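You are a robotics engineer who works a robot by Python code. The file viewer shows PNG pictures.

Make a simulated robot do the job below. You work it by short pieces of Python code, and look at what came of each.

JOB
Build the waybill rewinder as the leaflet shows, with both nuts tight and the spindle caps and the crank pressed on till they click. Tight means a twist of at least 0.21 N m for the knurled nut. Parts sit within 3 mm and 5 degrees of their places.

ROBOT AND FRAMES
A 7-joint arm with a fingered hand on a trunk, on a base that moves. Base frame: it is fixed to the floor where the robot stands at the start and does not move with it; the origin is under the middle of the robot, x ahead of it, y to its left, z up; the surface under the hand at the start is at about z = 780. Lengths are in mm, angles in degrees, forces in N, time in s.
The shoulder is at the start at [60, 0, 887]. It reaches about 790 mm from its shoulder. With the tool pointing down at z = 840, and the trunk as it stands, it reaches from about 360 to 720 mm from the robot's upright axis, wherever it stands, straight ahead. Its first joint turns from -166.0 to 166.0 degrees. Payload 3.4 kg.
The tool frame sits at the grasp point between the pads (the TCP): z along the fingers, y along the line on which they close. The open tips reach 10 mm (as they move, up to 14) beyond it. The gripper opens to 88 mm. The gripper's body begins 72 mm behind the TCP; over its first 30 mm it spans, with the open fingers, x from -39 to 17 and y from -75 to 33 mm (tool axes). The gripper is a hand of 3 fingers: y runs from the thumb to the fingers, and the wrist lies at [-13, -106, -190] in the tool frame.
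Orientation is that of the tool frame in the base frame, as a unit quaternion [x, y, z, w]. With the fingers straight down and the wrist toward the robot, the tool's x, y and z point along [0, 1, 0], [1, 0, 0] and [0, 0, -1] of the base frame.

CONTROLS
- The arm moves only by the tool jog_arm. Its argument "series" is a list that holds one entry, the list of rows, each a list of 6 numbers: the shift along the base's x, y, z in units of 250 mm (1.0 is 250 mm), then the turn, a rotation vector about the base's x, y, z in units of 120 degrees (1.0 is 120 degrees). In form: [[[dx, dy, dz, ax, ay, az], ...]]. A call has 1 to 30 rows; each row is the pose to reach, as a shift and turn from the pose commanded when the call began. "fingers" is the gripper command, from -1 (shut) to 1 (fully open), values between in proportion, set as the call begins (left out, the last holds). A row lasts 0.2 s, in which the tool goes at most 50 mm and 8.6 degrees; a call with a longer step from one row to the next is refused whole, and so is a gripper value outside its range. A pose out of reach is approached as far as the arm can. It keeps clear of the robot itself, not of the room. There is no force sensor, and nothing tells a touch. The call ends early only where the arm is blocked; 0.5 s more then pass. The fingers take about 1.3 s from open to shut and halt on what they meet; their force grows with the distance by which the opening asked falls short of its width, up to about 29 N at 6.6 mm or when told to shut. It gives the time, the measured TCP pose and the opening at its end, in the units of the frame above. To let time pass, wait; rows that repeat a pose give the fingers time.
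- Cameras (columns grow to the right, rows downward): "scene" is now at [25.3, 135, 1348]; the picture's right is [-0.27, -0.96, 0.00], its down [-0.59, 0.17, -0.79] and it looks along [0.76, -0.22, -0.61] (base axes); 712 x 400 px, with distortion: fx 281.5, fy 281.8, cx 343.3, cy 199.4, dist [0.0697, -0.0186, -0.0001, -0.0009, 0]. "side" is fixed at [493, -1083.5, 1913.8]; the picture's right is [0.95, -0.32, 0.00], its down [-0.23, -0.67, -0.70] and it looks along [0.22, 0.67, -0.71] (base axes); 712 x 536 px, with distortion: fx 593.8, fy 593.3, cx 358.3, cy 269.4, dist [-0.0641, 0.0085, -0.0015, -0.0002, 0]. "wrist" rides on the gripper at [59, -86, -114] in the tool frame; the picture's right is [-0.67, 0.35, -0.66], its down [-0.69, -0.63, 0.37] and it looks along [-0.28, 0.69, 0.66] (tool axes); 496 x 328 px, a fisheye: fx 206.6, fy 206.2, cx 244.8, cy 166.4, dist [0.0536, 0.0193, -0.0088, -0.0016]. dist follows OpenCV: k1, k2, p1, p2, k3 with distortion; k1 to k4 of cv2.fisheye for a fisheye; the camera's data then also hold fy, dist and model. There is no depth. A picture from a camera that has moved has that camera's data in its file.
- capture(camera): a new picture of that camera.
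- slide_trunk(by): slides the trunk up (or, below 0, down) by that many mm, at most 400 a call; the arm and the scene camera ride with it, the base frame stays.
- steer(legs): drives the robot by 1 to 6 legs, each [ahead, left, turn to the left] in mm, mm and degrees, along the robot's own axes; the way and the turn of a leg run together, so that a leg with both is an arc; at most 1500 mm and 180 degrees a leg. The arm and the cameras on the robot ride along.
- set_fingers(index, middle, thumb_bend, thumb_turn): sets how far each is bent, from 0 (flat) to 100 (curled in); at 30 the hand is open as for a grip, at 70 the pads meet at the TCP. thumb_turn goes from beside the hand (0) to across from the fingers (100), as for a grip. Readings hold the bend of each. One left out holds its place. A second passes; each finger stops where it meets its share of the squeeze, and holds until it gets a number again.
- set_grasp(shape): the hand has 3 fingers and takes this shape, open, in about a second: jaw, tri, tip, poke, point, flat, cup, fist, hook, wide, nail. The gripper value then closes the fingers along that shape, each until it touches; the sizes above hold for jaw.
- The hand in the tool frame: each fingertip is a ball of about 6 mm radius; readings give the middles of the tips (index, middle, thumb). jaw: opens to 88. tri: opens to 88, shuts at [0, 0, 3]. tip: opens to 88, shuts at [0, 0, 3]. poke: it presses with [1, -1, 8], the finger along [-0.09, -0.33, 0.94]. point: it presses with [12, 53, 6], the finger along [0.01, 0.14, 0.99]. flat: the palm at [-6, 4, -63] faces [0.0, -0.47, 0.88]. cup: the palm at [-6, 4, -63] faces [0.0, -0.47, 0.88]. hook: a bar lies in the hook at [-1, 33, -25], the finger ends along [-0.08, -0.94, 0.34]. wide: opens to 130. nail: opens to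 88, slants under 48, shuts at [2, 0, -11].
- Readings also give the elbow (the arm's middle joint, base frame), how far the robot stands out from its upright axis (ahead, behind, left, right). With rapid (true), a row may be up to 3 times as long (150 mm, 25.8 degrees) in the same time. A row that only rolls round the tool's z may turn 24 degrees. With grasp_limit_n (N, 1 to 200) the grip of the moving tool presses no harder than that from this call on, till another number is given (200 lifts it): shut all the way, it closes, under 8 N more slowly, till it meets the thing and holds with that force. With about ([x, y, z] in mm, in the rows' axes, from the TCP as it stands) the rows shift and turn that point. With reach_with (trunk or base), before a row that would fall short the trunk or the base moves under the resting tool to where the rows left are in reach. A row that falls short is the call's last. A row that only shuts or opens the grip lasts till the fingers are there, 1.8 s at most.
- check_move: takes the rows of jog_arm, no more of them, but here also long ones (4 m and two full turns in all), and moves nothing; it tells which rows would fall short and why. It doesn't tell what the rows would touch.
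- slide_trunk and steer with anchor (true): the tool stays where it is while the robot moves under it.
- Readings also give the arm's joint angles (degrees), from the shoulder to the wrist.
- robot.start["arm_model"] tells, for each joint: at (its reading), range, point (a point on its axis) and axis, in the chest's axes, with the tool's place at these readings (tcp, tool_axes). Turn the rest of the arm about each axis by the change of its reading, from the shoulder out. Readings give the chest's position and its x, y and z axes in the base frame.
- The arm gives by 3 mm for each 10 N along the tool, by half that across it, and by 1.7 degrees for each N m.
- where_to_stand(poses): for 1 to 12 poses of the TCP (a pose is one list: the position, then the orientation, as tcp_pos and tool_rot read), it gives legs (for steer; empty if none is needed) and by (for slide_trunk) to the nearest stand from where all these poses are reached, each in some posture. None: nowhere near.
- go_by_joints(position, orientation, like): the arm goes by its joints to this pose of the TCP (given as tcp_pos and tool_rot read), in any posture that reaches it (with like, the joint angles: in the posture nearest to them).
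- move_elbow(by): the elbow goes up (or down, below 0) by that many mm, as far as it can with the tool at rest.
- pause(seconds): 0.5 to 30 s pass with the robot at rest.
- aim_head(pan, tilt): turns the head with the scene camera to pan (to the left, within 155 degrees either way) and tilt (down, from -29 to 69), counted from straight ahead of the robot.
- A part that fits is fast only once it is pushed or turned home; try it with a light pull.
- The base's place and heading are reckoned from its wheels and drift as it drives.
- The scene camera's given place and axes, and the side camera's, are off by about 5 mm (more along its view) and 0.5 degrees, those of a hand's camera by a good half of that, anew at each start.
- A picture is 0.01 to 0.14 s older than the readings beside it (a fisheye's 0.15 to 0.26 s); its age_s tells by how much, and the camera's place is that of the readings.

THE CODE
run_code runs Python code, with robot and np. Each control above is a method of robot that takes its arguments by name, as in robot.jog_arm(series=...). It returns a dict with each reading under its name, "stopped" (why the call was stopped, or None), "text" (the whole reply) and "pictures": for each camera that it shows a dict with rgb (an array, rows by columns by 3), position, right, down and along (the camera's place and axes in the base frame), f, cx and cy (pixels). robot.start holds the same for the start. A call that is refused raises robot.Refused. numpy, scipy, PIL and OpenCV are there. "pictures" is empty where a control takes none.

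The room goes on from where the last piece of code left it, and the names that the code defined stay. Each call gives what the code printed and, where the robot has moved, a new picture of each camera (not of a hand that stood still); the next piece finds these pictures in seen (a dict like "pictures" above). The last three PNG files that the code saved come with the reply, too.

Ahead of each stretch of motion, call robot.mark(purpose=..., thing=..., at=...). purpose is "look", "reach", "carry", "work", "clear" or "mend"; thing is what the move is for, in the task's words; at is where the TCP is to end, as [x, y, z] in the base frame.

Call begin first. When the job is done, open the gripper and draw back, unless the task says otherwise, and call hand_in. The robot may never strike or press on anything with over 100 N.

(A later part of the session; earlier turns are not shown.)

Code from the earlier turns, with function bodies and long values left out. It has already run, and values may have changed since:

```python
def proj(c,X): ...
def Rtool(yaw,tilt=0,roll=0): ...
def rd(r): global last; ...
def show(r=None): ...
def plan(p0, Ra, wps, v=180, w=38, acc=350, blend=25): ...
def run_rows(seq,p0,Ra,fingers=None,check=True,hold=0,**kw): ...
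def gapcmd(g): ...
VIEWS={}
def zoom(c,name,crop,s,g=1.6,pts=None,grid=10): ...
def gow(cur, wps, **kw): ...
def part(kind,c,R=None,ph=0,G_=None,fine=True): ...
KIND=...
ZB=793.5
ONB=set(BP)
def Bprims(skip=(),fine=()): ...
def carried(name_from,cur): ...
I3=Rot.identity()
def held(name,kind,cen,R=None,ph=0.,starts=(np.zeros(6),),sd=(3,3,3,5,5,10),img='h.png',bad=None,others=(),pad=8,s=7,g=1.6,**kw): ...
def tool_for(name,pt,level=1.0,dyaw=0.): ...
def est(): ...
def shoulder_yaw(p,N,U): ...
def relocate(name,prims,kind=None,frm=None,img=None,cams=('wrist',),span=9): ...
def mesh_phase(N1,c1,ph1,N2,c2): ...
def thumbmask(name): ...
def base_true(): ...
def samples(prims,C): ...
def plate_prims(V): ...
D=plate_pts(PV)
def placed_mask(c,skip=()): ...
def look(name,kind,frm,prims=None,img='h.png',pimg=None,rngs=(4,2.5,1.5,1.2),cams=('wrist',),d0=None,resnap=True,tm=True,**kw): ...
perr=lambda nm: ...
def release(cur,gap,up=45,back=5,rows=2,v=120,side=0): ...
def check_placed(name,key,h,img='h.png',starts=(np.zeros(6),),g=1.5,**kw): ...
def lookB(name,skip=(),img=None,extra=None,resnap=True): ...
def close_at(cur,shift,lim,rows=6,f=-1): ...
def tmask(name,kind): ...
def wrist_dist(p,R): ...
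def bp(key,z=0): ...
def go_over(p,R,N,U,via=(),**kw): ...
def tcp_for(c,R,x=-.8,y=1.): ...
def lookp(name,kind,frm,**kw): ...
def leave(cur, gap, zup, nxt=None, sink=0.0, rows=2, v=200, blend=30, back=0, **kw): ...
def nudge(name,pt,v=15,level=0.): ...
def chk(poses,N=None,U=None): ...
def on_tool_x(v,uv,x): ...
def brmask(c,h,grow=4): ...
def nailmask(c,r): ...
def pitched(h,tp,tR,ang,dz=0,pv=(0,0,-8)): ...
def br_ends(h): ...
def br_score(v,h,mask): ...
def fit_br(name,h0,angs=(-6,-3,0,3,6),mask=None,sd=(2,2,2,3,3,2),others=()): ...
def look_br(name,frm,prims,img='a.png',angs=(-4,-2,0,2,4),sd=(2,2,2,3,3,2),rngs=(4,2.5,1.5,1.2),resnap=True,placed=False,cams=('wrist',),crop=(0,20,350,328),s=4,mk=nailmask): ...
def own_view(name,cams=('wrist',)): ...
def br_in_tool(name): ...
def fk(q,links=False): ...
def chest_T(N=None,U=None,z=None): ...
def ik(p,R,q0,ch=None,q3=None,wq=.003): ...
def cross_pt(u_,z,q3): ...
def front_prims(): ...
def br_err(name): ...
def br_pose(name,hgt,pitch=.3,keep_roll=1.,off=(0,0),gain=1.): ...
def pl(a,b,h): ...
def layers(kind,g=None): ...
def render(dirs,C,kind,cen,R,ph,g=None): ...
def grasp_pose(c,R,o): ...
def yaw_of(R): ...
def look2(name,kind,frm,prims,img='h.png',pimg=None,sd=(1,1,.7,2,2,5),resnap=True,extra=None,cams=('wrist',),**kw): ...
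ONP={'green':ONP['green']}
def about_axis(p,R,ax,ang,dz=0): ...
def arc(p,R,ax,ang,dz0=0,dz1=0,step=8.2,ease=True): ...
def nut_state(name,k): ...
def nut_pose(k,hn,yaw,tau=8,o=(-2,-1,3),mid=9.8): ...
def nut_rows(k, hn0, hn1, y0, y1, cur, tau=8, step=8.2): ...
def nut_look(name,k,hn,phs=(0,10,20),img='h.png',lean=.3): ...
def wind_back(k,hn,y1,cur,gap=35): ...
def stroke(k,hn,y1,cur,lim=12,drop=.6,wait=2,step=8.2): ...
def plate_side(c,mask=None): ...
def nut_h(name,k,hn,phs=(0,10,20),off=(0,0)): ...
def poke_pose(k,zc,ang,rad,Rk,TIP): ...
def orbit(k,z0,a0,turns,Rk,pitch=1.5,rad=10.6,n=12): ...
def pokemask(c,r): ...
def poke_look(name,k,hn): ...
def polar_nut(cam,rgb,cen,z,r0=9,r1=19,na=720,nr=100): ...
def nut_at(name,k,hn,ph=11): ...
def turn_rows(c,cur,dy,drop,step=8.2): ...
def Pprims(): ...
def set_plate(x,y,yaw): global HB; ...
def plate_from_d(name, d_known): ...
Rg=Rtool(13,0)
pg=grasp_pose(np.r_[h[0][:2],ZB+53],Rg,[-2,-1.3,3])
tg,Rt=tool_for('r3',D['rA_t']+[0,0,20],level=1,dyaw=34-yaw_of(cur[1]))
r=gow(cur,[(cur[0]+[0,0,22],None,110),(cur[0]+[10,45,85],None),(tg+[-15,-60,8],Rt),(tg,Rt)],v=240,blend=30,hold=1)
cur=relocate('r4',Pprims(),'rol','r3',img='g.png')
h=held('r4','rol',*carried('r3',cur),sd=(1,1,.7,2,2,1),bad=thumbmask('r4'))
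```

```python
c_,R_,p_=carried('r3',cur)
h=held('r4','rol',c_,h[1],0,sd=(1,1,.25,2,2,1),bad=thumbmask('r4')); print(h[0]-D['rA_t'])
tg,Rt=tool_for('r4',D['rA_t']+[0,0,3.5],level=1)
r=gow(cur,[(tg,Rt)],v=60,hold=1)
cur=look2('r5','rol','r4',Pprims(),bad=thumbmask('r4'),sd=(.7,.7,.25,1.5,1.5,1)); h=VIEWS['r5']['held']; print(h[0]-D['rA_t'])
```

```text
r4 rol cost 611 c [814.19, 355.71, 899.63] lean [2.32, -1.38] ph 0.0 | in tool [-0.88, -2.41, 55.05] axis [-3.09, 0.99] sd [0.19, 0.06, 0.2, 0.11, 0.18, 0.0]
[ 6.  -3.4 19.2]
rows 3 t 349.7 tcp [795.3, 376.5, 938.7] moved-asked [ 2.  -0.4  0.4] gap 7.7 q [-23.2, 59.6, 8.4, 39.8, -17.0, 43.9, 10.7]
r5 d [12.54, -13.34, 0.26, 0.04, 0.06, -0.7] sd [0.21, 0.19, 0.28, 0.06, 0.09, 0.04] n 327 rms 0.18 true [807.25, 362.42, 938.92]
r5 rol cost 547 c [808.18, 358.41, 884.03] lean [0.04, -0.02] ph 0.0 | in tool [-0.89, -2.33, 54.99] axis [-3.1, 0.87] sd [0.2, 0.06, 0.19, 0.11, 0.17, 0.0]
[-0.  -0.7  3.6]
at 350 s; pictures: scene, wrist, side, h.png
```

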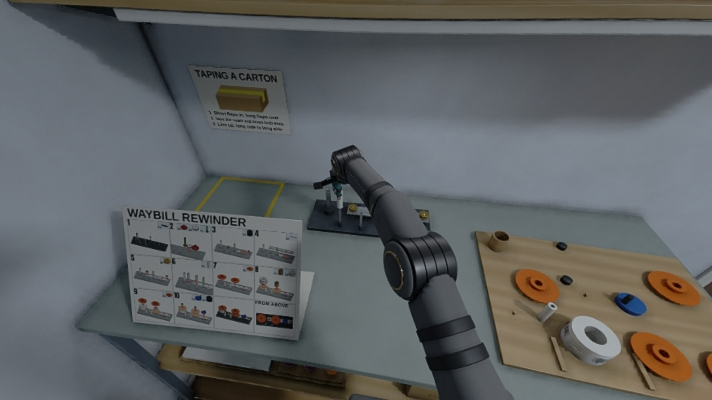

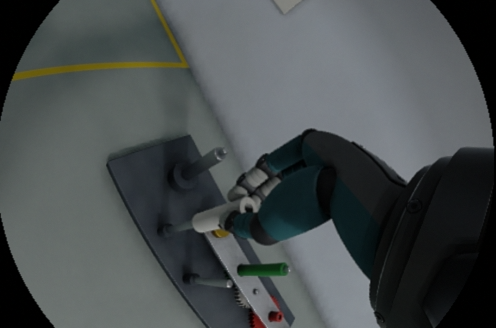

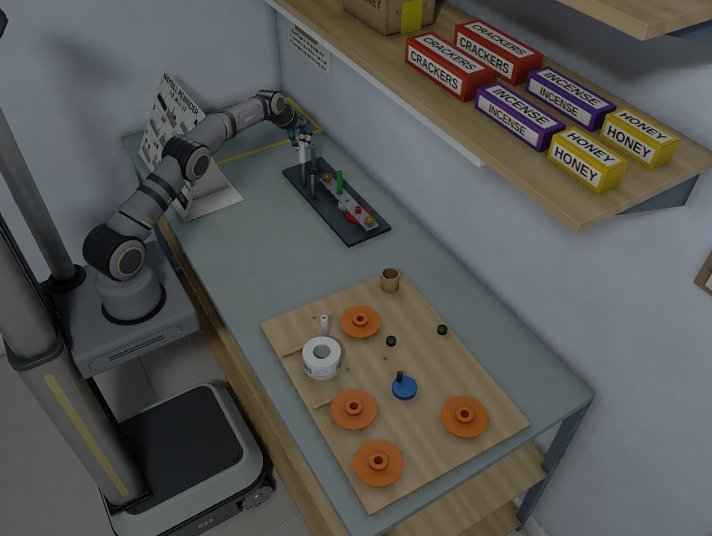

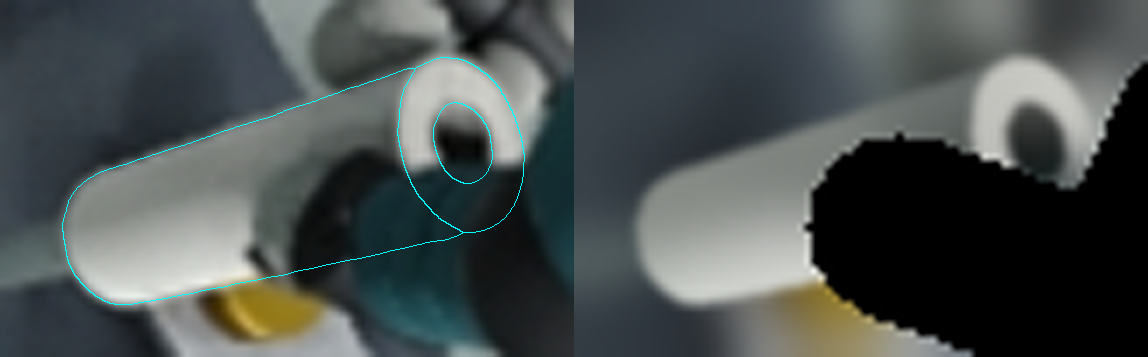

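```python
t1,Rt=tool_for('r5',D['rA_t']+[0,0,1.5],level=0); t2=t1-[0,0,6.5]
r=gow(cur,[(t1,Rt),(t2,Rt)],v=12,blend=.5,hold=1)
cur=look2('r6','rol','r5',Pprims(),bad=thumbmask('r4'),sd=(.7,.7,.4,1.5,1.5,1)); h=VIEWS['r6']['held']; print(h[0]-D['rA_t'],cur[0]-t2)
```

```text
rows 4 t 350.8 tcp [793.6, 377.7, 930.8] moved-asked [-1.7  0.5  0.7] gap 7.7 q [-23.3, 59.9, 8.2, 40.6, -17.1, 42.7, 11.1]
r6 d [13.05, -14.45, -0.11, 0.02, 0.07, -0.68] sd [0.2, 0.18, 0.27, 0.06, 0.09, 0.04] n 330 rms 0.18 true [806.65, 363.9, 930.95]
r6 rol cost 486 c [807.72, 359.77, 876.14] lean [-0.16, 0.11] ph 0.0 | in tool [-0.95, -2.31, 54.92] axis [-3.0, 0.81] sd [0.22, 0.06, 0.2, 0.12, 0.18, 0.0]
[-0.5  0.7 -4.2] [-0.6  0.8  0.7]
at 351 s; pictures: scene, wrist, side, h.png
```

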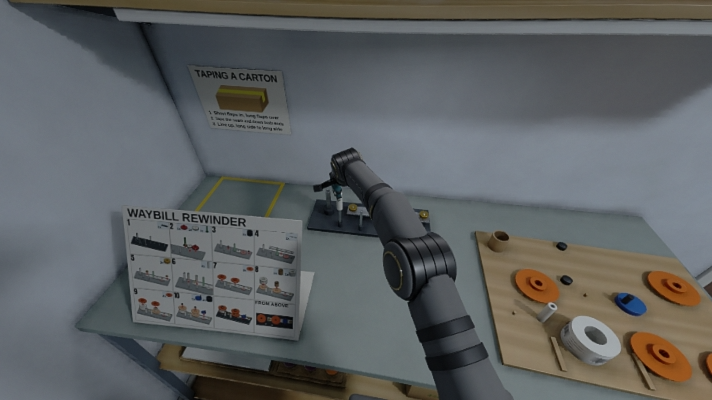

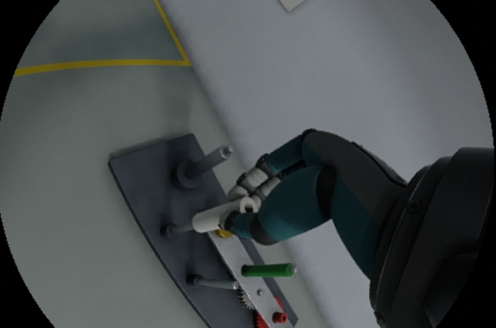

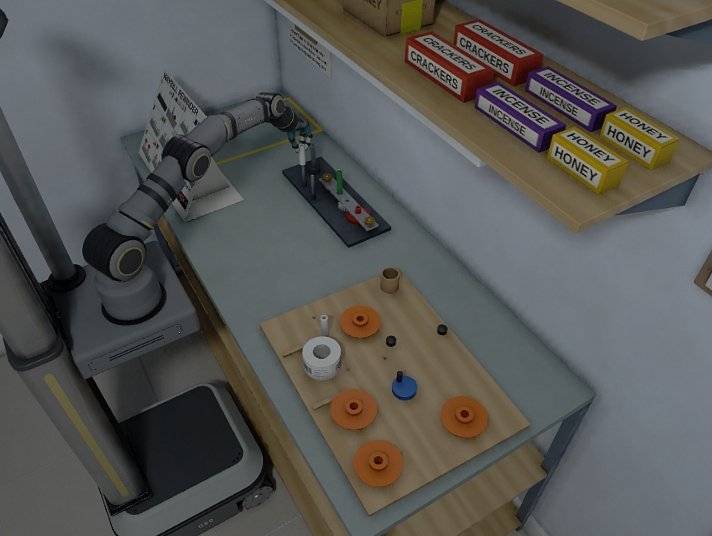

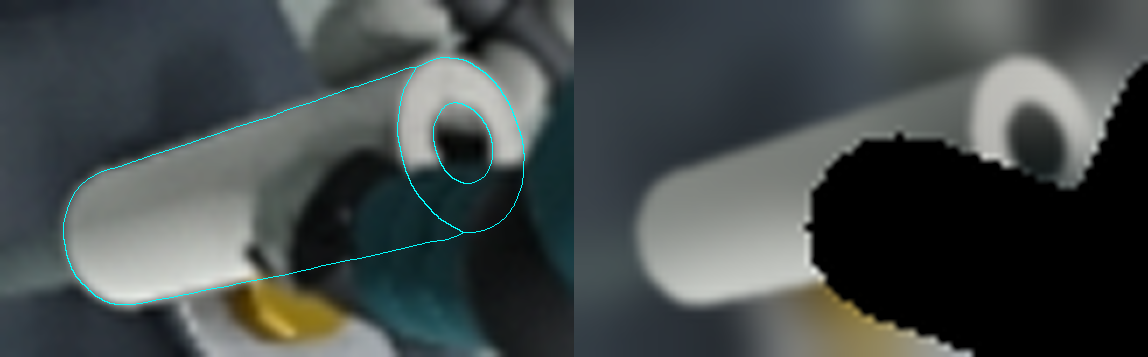

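```python
tg=cur[0]+[0.2,-0.3,(793.94+18.2)-h[0][2]]
r=gow(cur,[(tg+[0,0,8],None,80),(tg,None,30)],hold=1)
cur=look2('r7','rol','r6',Pprims(),bad=thumbmask('r4'),sd=(.7,.7,.4,1.5,1.5,1)); h=VIEWS['r7']['held']; print(h[0]-D['rA_t']+[0,0,86.44],cur[0]-tg)
```

```text
rows 6 t 353.0 tcp [793.7, 376.5, 868.3] moved-asked [-0.1 -0.9  1.5] gap 9.4 q [-23.7, 64.0, 6.5, 44.9, -17.9, 34.4, 13.3]
r7 d [14.15, -12.78, 0.13, -0.07, -0.08, -0.64] sd [0.11, 0.12, 0.17, 0.05, 0.06, 0.05] n 284 rms 0.16 true [807.07, 363.49, 868.3]
r7 rol cost 372 c [808.07, 359.27, 813.81] lean [0.95, 0.22] ph 0.0 | in tool [-1.08, -2.54, 54.6] axis [-3.47, 1.91] sd [0.23, 0.07, 0.24, 0.11, 0.17, 0.0]
[-0.1  0.2 19.9] [ 0.2 -0.1  1.4]
at 353 s; pictures: scene, wrist, side, h.png
```

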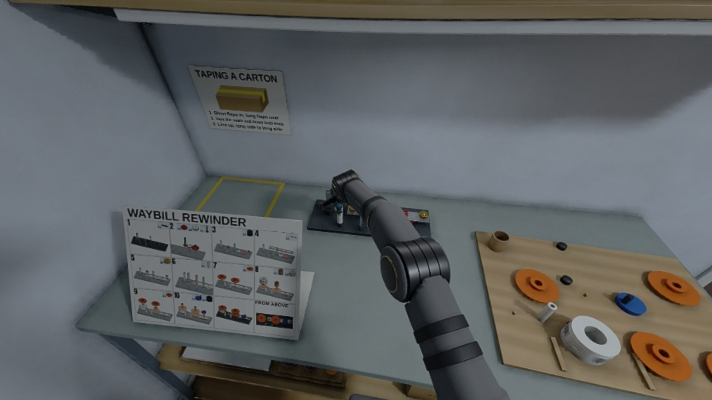

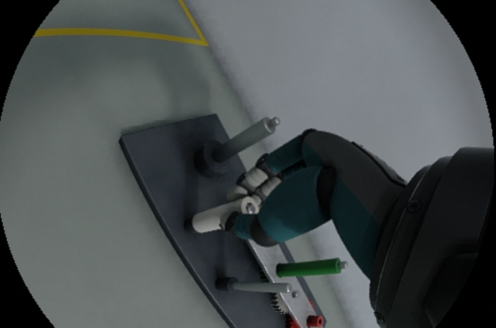

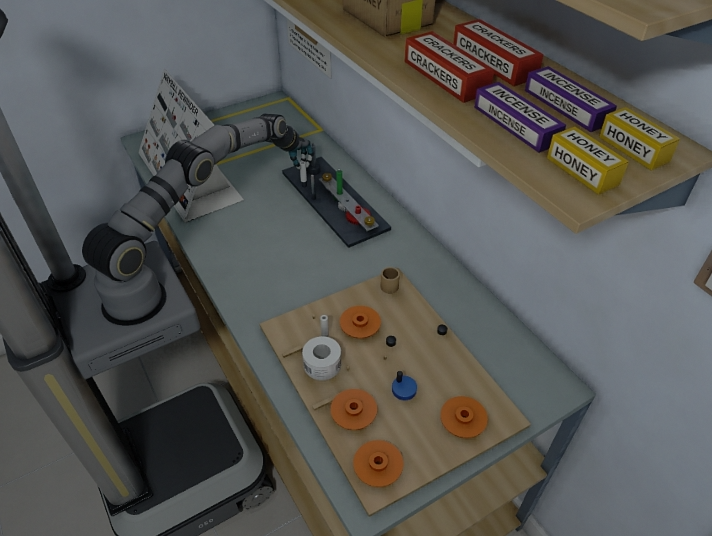

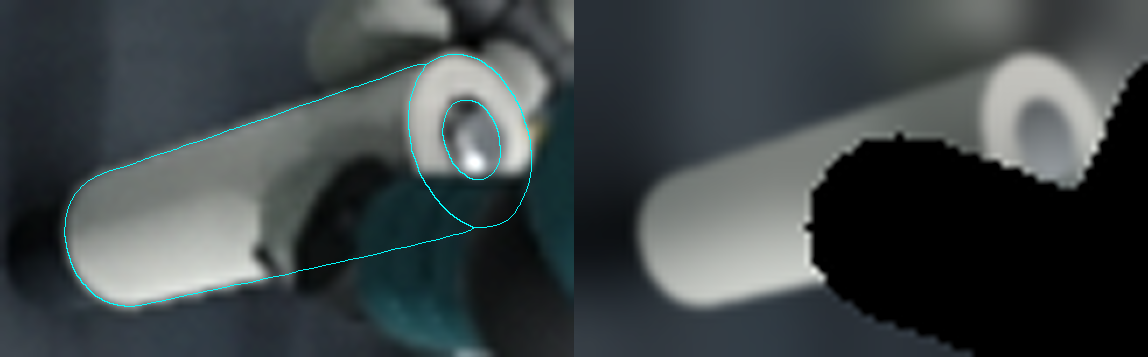

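```python
KIND.setdefault('rol1','rol'); KIND.setdefault('rol2','rol'); ONP['rol1']=(D['rA_t']-[0,0,66.5],I3,0.)
Rg=Rtool(8,0); pg=grasp_pose(bp('rol2',53),Rg,[-2,-1.3,3])
robot.mark(purpose='clear',thing='first roller',at=[float(x) for x in cur[0]+[0,0,45]])
c1=(cur[0]+[0,0,1.0],cur[1])
seq=[c1]*2+plan(c1[0],c1[1],[(cur[0]+[0,0,26],None,120),(cur[0]+[-12,-14,48],None),(cur[0]+[-60,-200,48],Rtool(22,0)),(pg+[0,0,32]+[3,-5,0],Rg)],v=250,blend=20)
r=run_rows(seq[:6],*cur,fingers=gapcmd(32)) if False else None
robot.mark(purpose='reach',thing='second roller',at=[float(x) for x in pg])
r=run_rows(seq,*cur,fingers=gapcmd(32),hold=1); show(r)
cur=relocate('s1',Bprims(skip=('rol2',)))
h=held('s1','rol',bp('rol2'),I3,0,sd=(2,2,.2,.1,.1,1),bad=thumbmask('s1')); print(h[0]-bp('rol2'),cur[0]-pg)
```

```text
t 357.9 tcp [693.3, -207.8, 879.8] rot [0.653, 0.757, -0.001, -0.001] gap 31.4 bend [55.0, 55.0, 55.0, 100.0] 
  q [90.0, 30.4, 51.0, 115.6, 5.1, 16.1, -48.5] base [219.8, -57.2, 13.6] chest [224.9, -60.1, 1038.3] stopped None
s1 d [5.89, -11.72, 1.49, 0.01, -0.05, -1.07] sd [0.1, 0.09, 0.11, 0.03, 0.04, 0.03] n 518 rms 0.28 true [699.71, -219.25, 881.05]
  drift [-1.75, -0.08, 1.35, -0.04, -0.05, -0.43]
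  base [ 213.2 -112.1] 12.65
s1 rol cost 284 c [703.46, -218.75, 793.1] lean [-0.03, -0.06] ph 0.0 | in tool [0.03, 4.23, 87.94] axis [-0.07, -0.33] sd [0.12, 0.08, 0.14, 0.09, 0.09, 0.0]
[ 0.2  0.2 -0. ] [-4.6 -2.4 31.9]
at 358 s; pictures: scene, wrist, side, h.png
```

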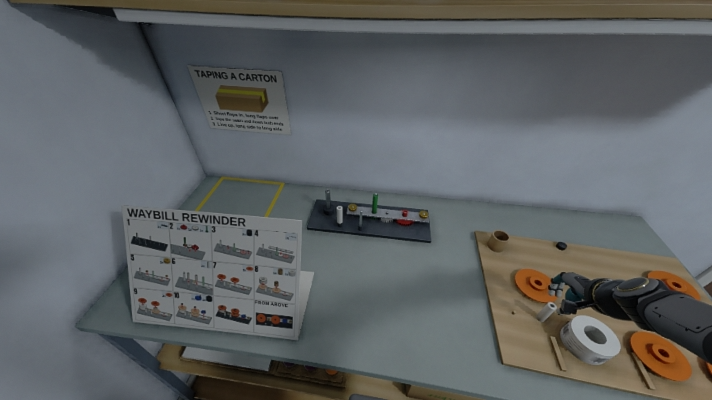

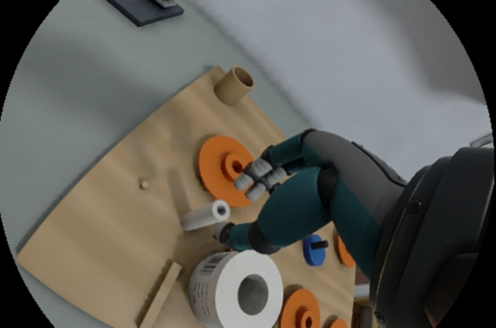

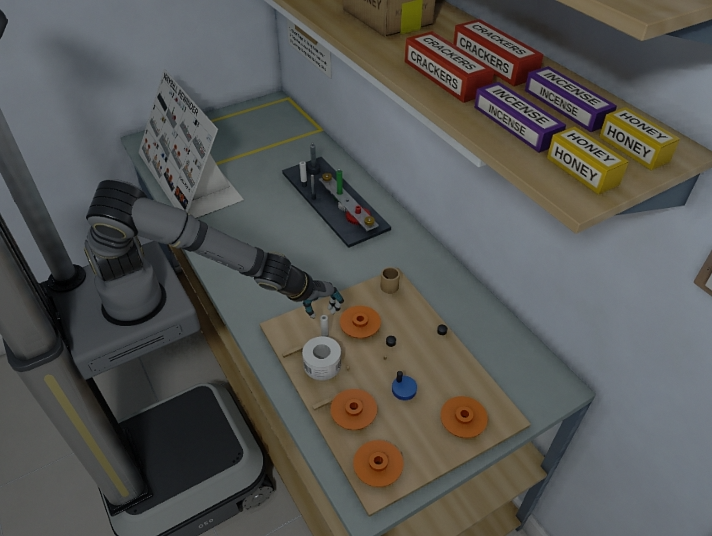

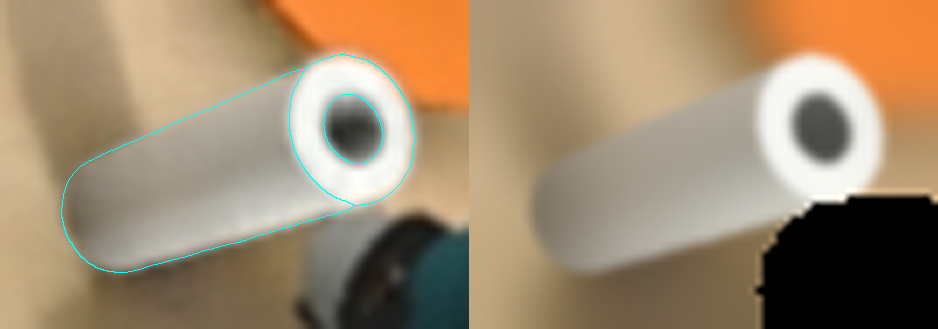

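```python
c=VIEWS['s1']['cam']; a=np.radians(np.arange(0,360,15))
rg=lambda p,z,r_:np.array(p)+np.c_[r_*np.cos(a),r_*np.sin(a),np.full(len(a),z)]
zoom(c,'a.png',(120,160,175,210),14,1.4,[(proj(c,rg(bp('rol1'),0,9)),(255,0,0)),(proj(c,rg(bp('rol1'),0,3.5)),(0,0,255)),(proj(c,rg(bp('rol1'),8,3.5)),(0,200,255))])
r=gow(cur,[(pg+[0,0,22],Rg),(pg,Rg,60)],v=70,blend=4,hold=1)
cur=lookB('s2',skip=('rol2',))
h=held('s2','rol',bp('rol2'),I3,0,sd=(2,2,.2,.1,.1,1),bad=thumbmask('s2')); print(h[0]-bp('rol2'),cur[0]-pg,last['fingertips'])
```

```text
rows 4 t 359.2 tcp [699.2, -204.6, 847.7] moved-asked [ 1.3  0.8 -0.2] gap 31.4 q [86.5, 36.0, 47.5, 115.4, 3.0, 11.1, -49.5]
s2 d [5.86, -10.98, 2.38, 0.0, 0.1, -1.06] sd [0.1, 0.08, 0.09, 0.04, 0.04, 0.03] n 385 rms 0.28 true [704.57, -215.61, 849.59]
s2 rol cost 421 c [703.53, -218.76, 793.06] lean [-0.01, -0.08] ph 0.0 | in tool [-3.21, -1.69, 56.51] axis [0.16, 0.2] sd [0.11, 0.06, 0.11, 0.08, 0.09, 0.0]
[ 0.2  0.2 -0.1] [0.3 1.2 0.5] [[5.2, 22.2, 3.8], [-9.2, 22.1, 3.2], [-0.3, -23.2, 1.6]]
at 359 s; pictures: scene, wrist, side, a.png, h.png
```

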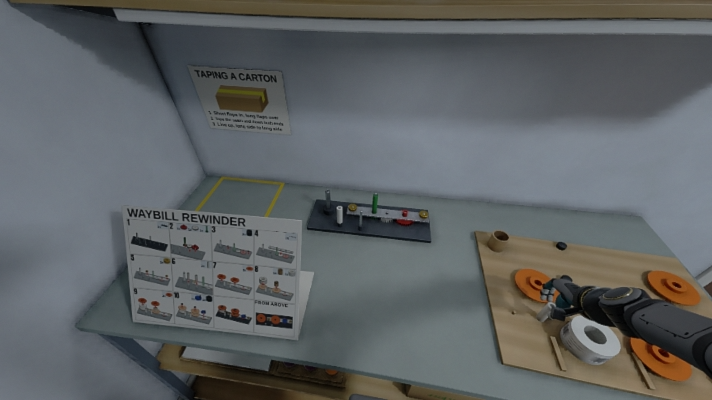

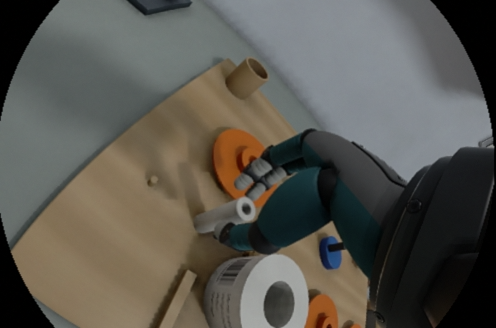

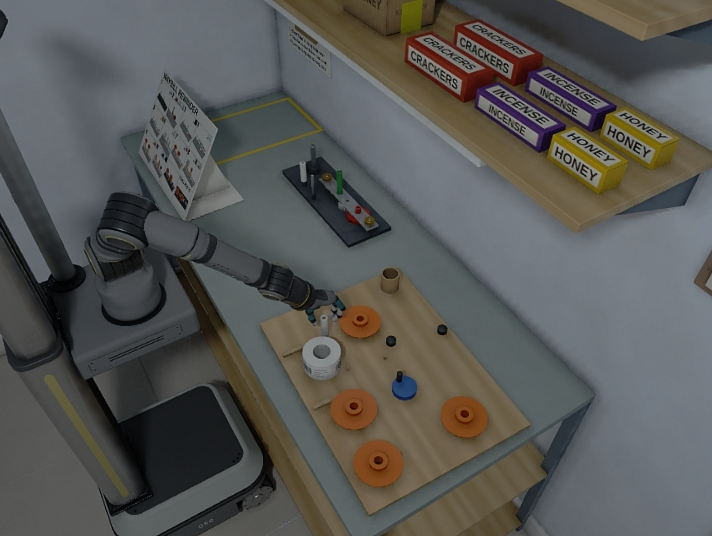

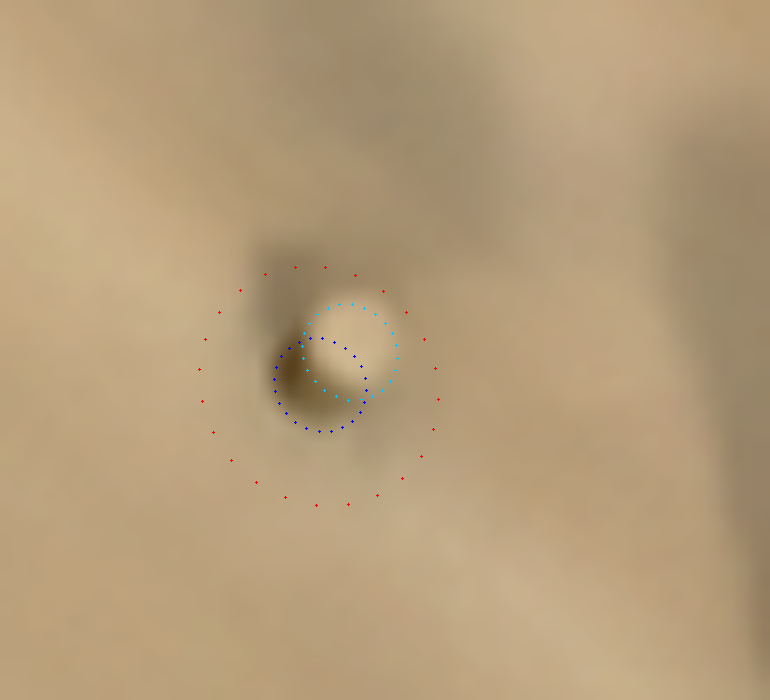

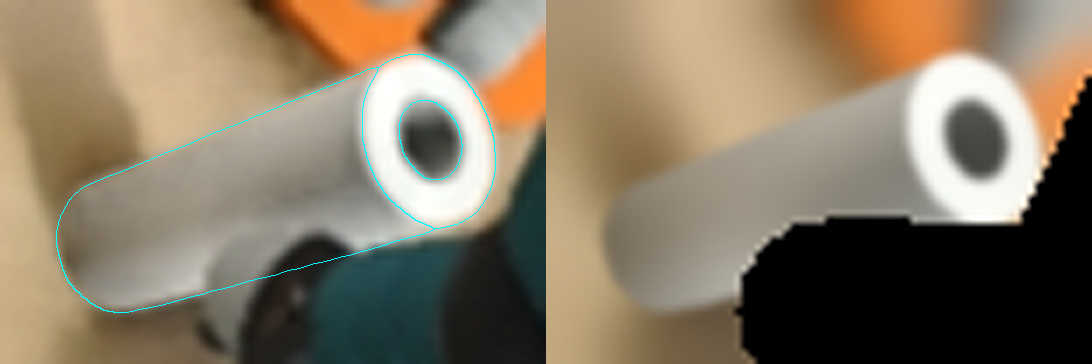

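```python
pg=grasp_pose(np.r_[h[0][:2],ZB+53],Rg,[-2.3,-1.5,3])
r=close_at(cur,pg-cur[0],10,rows=4)
cur=lookB('s3',skip=('rol2',))
h=held('s3','rol',bp('rol2'),I3,0,sd=(2,2,.2,2,2,1),bad=thumbmask('s3')); print(h[0]-bp('rol2'),cur[0]-pg,last['fingertips'])
assert np.linalg.norm(h[0]-bp('rol2'))<2 and 5<last['finger_gap']<13
ONB.discard('rol2')
tg,Rt=tool_for('s3',D['rB_t']+[0,0,18],level=1,dyaw=30-yaw_of(cur[1]))
robot.mark(purpose='carry',thing='second roller',at=[float(x) for x in tg-[0,0,84]])
seq=plan(cur[0],cur[1],[(cur[0]+[0,0,20],None,70),(cur[0]+[0,0,40],None,150),(cur[0]+[10,60,90],None),(tg+[-15,-60,8],Rt),(tg+[-3,2,0],Rt)],v=240,blend=30)
r=run_rows(seq,*cur,hold=1); show(r)
cur=relocate('s4',Pprims()+part('rol',*ONP['rol1'])[:1],'rol','s3',img='g.png')
h=held('s4','rol',*carried('s3',cur),sd=(1,1,.3,2,2,1),bad=thumbmask('s4')); print(h[0]-D['rB_t'])
```

```text
t 361.1 gap 7.5 tips [[4.9, 6.7, 4.6], [-9.8, 8.8, 2.7], [-0.4, -13.8, 2.3]] None
s3 d [6.22, -9.71, 0.52, 0.09, 0.15, -1.09] sd [0.1, 0.08, 0.09, 0.04, 0.04, 0.03] n 382 rms 0.24 true [704.53, -216.35, 848.18]
s3 rol cost 524 c [702.75, -219.23, 793.11] lean [0.66, -1.3] ph 0.0 | in tool [-2.78, -2.4, 55.04] axis [-1.2, 0.73] sd [0.13, 0.08, 0.15, 0.18, 0.21, 0.0]
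[-0.5 -0.3 -0. ] [-0.2 -0.1 -1. ] [[4.9, 6.7, 4.6], [-9.8, 8.8, 2.7], [-0.4, -13.8, 2.3]]
t 365.7 tcp [808.6, 305.5, 951.8] rot [0.492, 0.87, 0.001, 0.011] gap 8.2 bend [70.0, 68.0, 63.0, 100.0] 
  q [-7.8, 49.2, 22.4, 58.0, -28.4, 39.0, 16.0] base [219.8, -57.2, 13.6] chest [225.8, -58.9, 1039.2] stopped None
s4 d [11.75, -13.13, -1.64, -0.02, -0.03, -0.58] sd [0.18, 0.17, 0.22, 0.05, 0.07, 0.04] n 437 rms 0.2 true [821.45, 292.79, 951.76]
  drift [-4.17, -1.22, -2.15, -0.07, -0.03, 0.51]
  base [ 212.6 -115.3] 13.14
s4 rol cost 807 c [822.24, 284.58, 897.12] lean [0.38, 2.78] ph 0.0 | in tool [-6.33, -4.13, 54.74] axis [1.01, 2.43] sd [0.21, 0.06, 0.22, 0.13, 0.19, 0.0]
[ 3.6 -4.9 16.7]
at 366 s; pictures: scene, wrist, side, g.png, h.png
```

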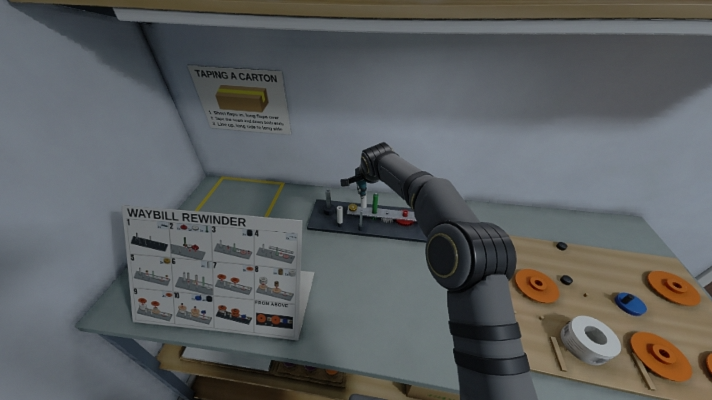

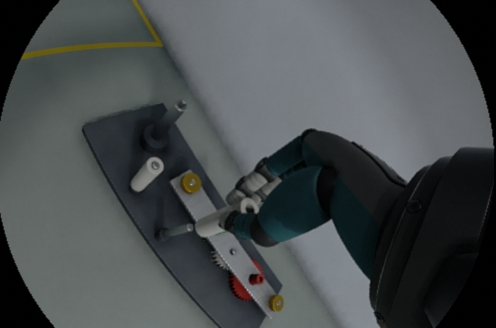

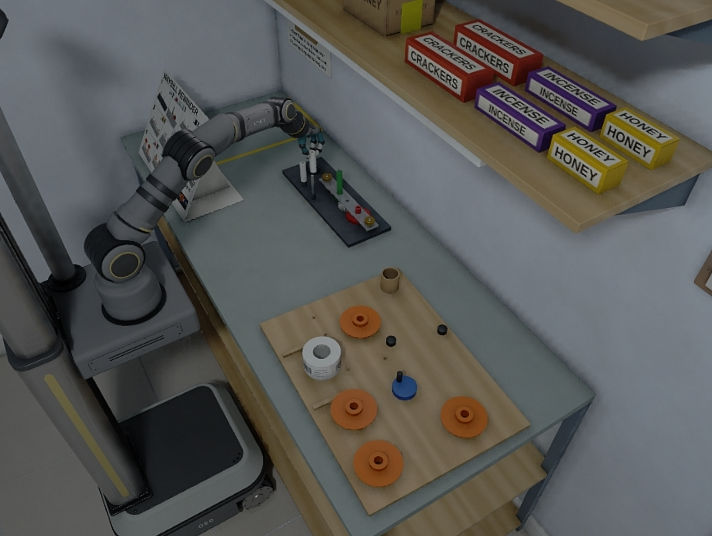

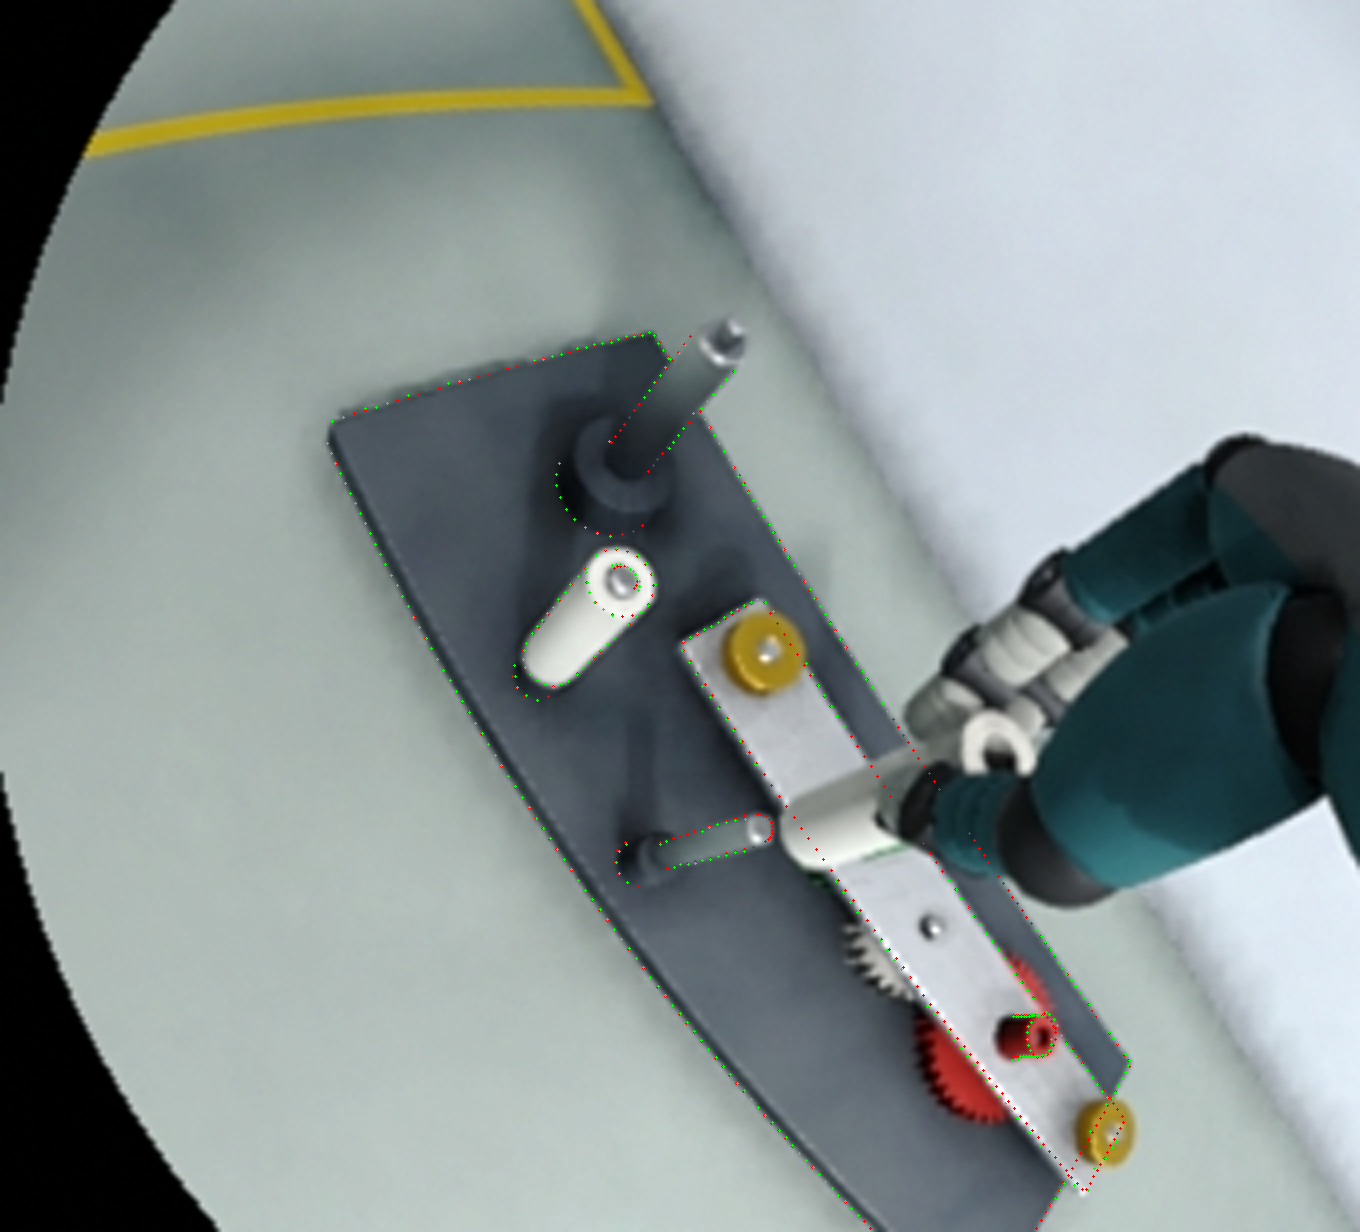

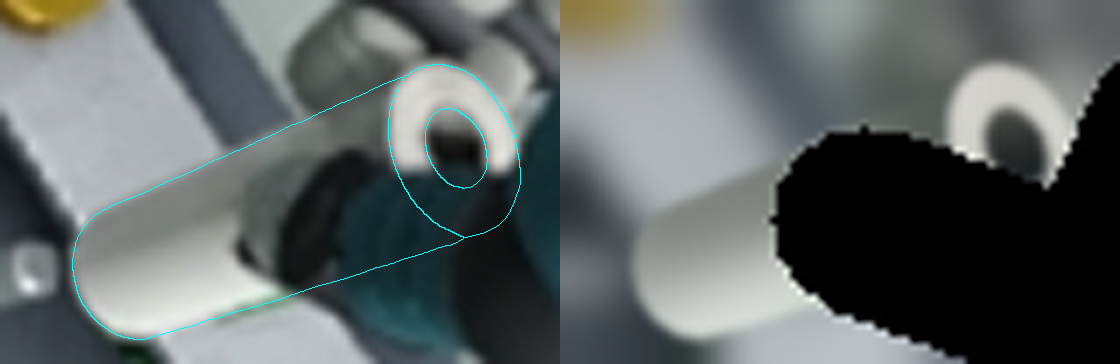

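```python
PP=lambda: Pprims()+[part('rol',*ONP[k])[0] for k in ('rol1','rol2') if k in ONP]
tg,Rt=tool_for('s4',D['rB_t']+[0,0.2,3.5],level=1)
r=gow(cur,[(tg,Rt)],v=60,hold=1)
cur=look2('s5','rol','s4',Pprims(),bad=thumbmask('s4'),sd=(.7,.7,.25,1.5,1.5,1)); h=VIEWS['s5']['held']; print(h[0]-D['rB_t'],last['fingertips'])
```

```text
rows 3 t 366.6 tcp [805.0, 308.2, 939.6] moved-asked [0.4 0.3 0.7] gap 5.7 q [-6.5, 47.8, 22.4, 63.6, -27.9, 32.9, 17.6]
s5 d [12.14, -14.8, 0.71, -0.48, -0.08, -0.51] sd [0.22, 0.23, 0.26, 0.06, 0.09, 0.05] n 342 rms 0.2 true [817.57, 292.7, 940.62]
s5 rol cost 809 c [820.44, 288.91, 885.57] lean [-2.12, -1.5] ph 0.0 | in tool [-5.34, -1.69, 54.98] axis [0.42, -0.24] sd [0.19, 0.05, 0.19, 0.11, 0.16, 0.0]
[ 1.8 -0.6  5.2] [[4.8, 4.8, 2.8], [-9.4, 8.4, 2.5], [1.0, -13.3, 2.8]]
at 367 s; pictures: scene, wrist, side, h.png
```

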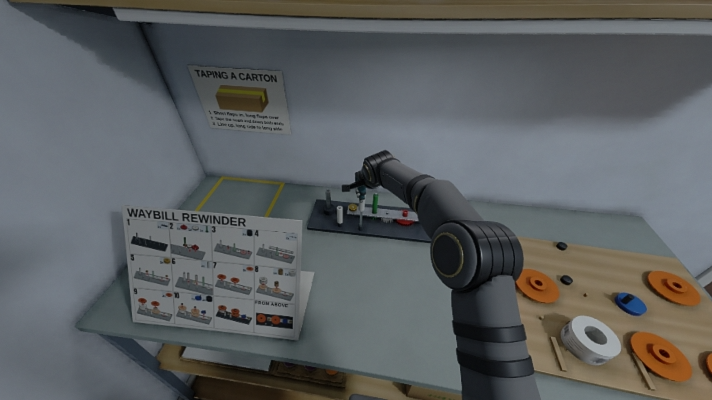

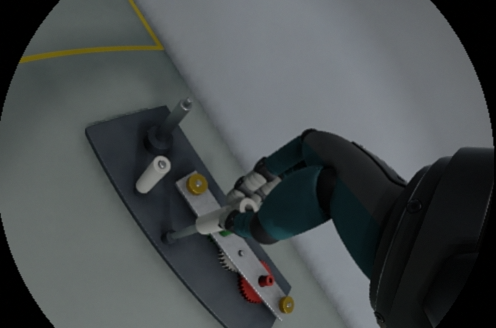

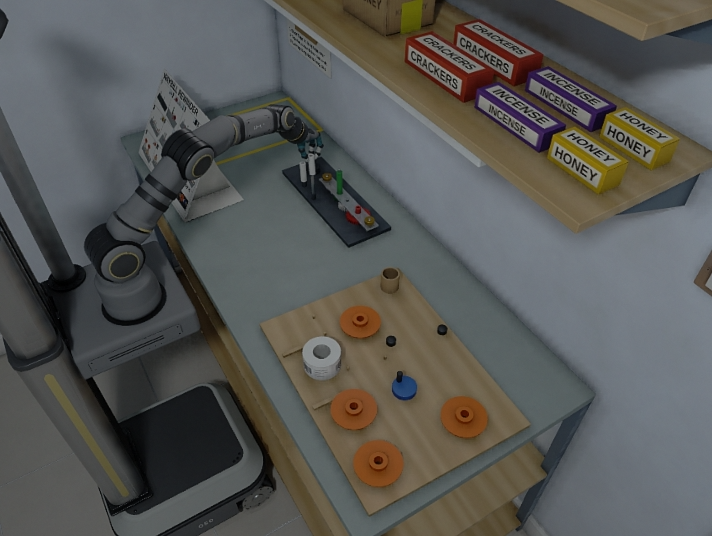

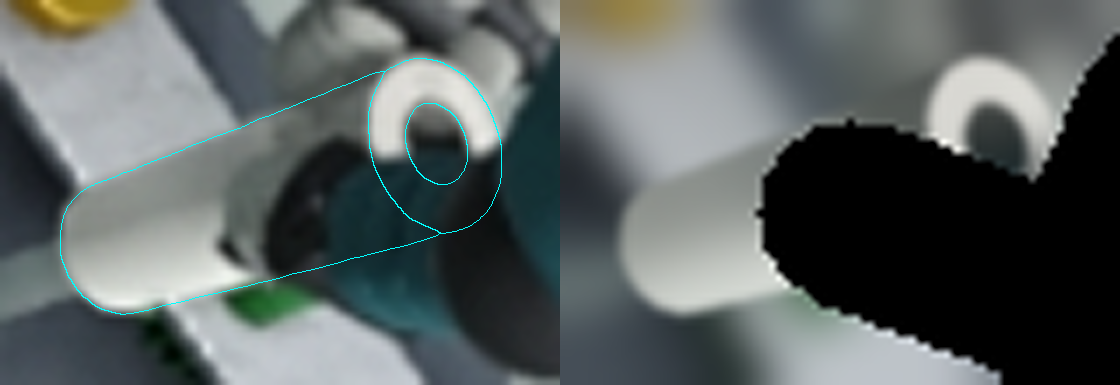

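```python
r=nudge('s5',D['rB_t']+[0,0.1,1.8],v=20,level=0.3)
cur=look2('s6','rol','s5',Pprims(),bad=thumbmask('s5'),sd=(.7,.7,.25,1.5,1.5,1)); h=VIEWS['s6']['held']; print(h[0]-D['rB_t'],last['fingertips'])
```

```text
rows 2 t 367.5 tcp [803.1, 309.0, 935.1] moved-asked [-0.7 -0.3 -1.1] gap 5.7 q [-6.8, 48.7, 22.5, 62.5, -27.7, 34.0, 17.4]
s6 d [13.0, -14.64, -0.07, -0.09, -0.01, -0.58] sd [0.21, 0.23, 0.25, 0.06, 0.09, 0.04] n 330 rms 0.2 true [816.08, 295.0, 935.9]
s6 rol cost 716 c [817.94, 291.31, 880.99] lean [-1.18, -1.58] ph 0.0 | in tool [-5.19, -1.81, 54.79] axis [0.35, -0.19] sd [0.19, 0.05, 0.2, 0.1, 0.16, 0.0]
[-0.7  1.8  0.6] [[4.8, 4.8, 2.8], [-9.4, 8.4, 2.5], [1.0, -13.3, 2.8]]
at 368 s; pictures: scene, wrist, side, h.png
```

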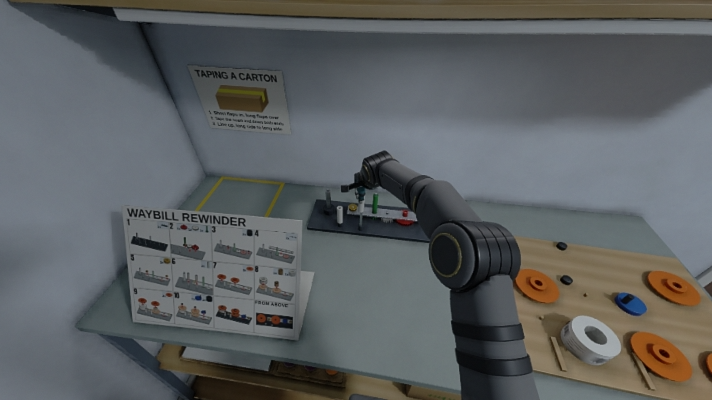

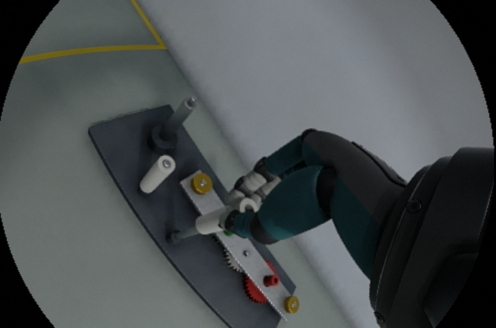

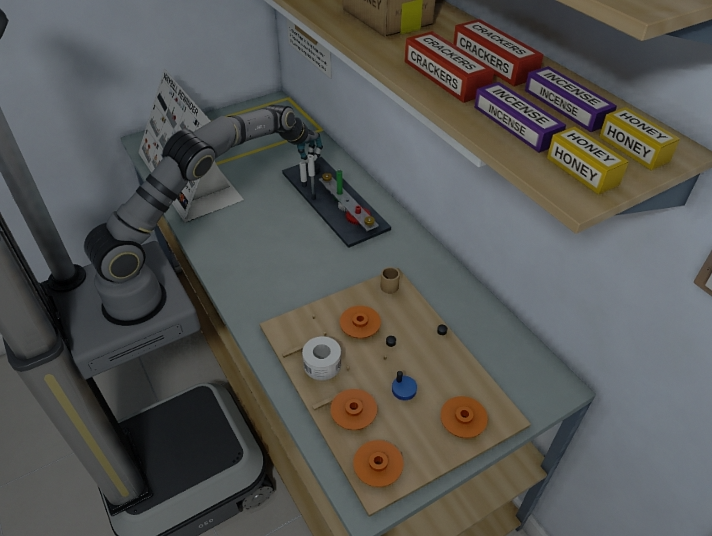

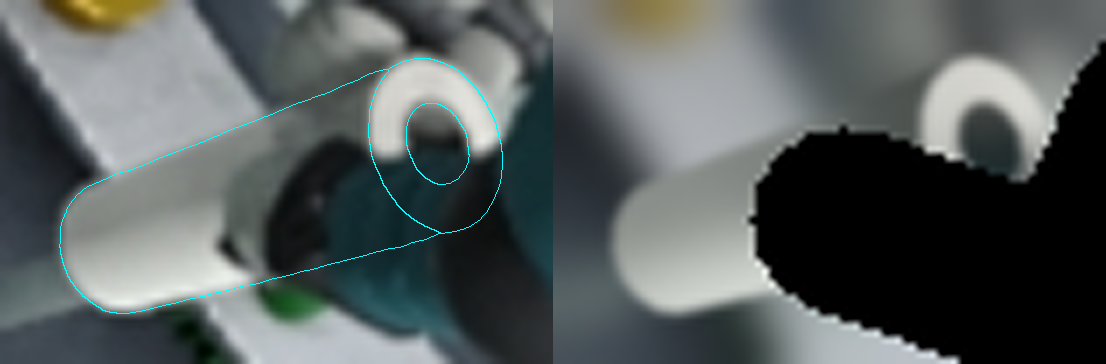

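```python
cur=look2('s6','rol','s5',Pprims(),bad=thumbmask('s5'),sd=(.7,.7,.25,1.5,1.5,1),img=None); h=VIEWS['s6']['held']; print(h[0]-D['rB_t'])
r=nudge('s6',D['rB_t']+[0,0,1.0],v=15)
cur=look2('s7','rol','s6',Pprims(),bad=thumbmask('s5'),sd=(.7,.7,.25,1.5,1.5,1),img=None); h=VIEWS['s7']['held']; print(h[0]-D['rB_t'],last['fingertips'])
def pinview(name,base,r_,hs,crop,s=10,g=2.2,fn='a.png'):
    c=VIEWS[name]['cam']; a=np.radians(np.arange(0,360,15))
    zoom(c,fn,crop,s,g,[(proj(c,np.array(base)+np.c_[r_*np.cos(a),r_*np.sin(a),np.full(len(a),z)]),(255,0,0)) for z in hs])
pinview('s7',D['rB_t']-[0,0,86.44],4.1,(20,45,70,86.4),(150,195,245,260))
```

```text
s6 d [12.99, -14.6, -0.12, -0.1, -0.02, -0.58] sd [0.21, 0.23, 0.25, 0.06, 0.09, 0.04] n 329 rms 0.2 true [816.07, 295.03, 935.84]
s6 rol cost 739 c [817.99, 291.36, 880.86] lean [-1.24, -1.61] ph 0.0 | in tool [-5.2, -1.76, 54.87] axis [0.35, -0.25] sd [0.19, 0.05, 0.18, 0.1, 0.16, 0.0]
[-0.6  1.9  0.5]
rows 1 t 368.0 tcp [804.8, 308.0, 936.2] moved-asked [1.1 0.9 0.6] gap 5.7 q [-6.6, 48.7, 22.6, 62.4, -27.6, 34.1, 17.1]
s7 d [10.44, -13.02, 0.42, -0.05, -0.01, -0.6] sd [0.21, 0.23, 0.25, 0.06, 0.09, 0.04] n 330 rms 0.2 true [816.85, 294.42, 936.34]
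s7 rol cost 694 c [818.74, 290.73, 881.35] lean [-1.21, -1.59] ph 0.0 | in tool [-5.2, -1.76, 54.87] axis [0.35, -0.25] sd [0.2, 0.06, 0.19, 0.11, 0.17, 0.0]
[0.1 1.3 1. ] [[4.8, 4.8, 2.8], [-9.4, 8.4, 2.5], [1.0, -13.3, 2.8]]
at 368 s; pictures: scene, wrist, side, a.png
```

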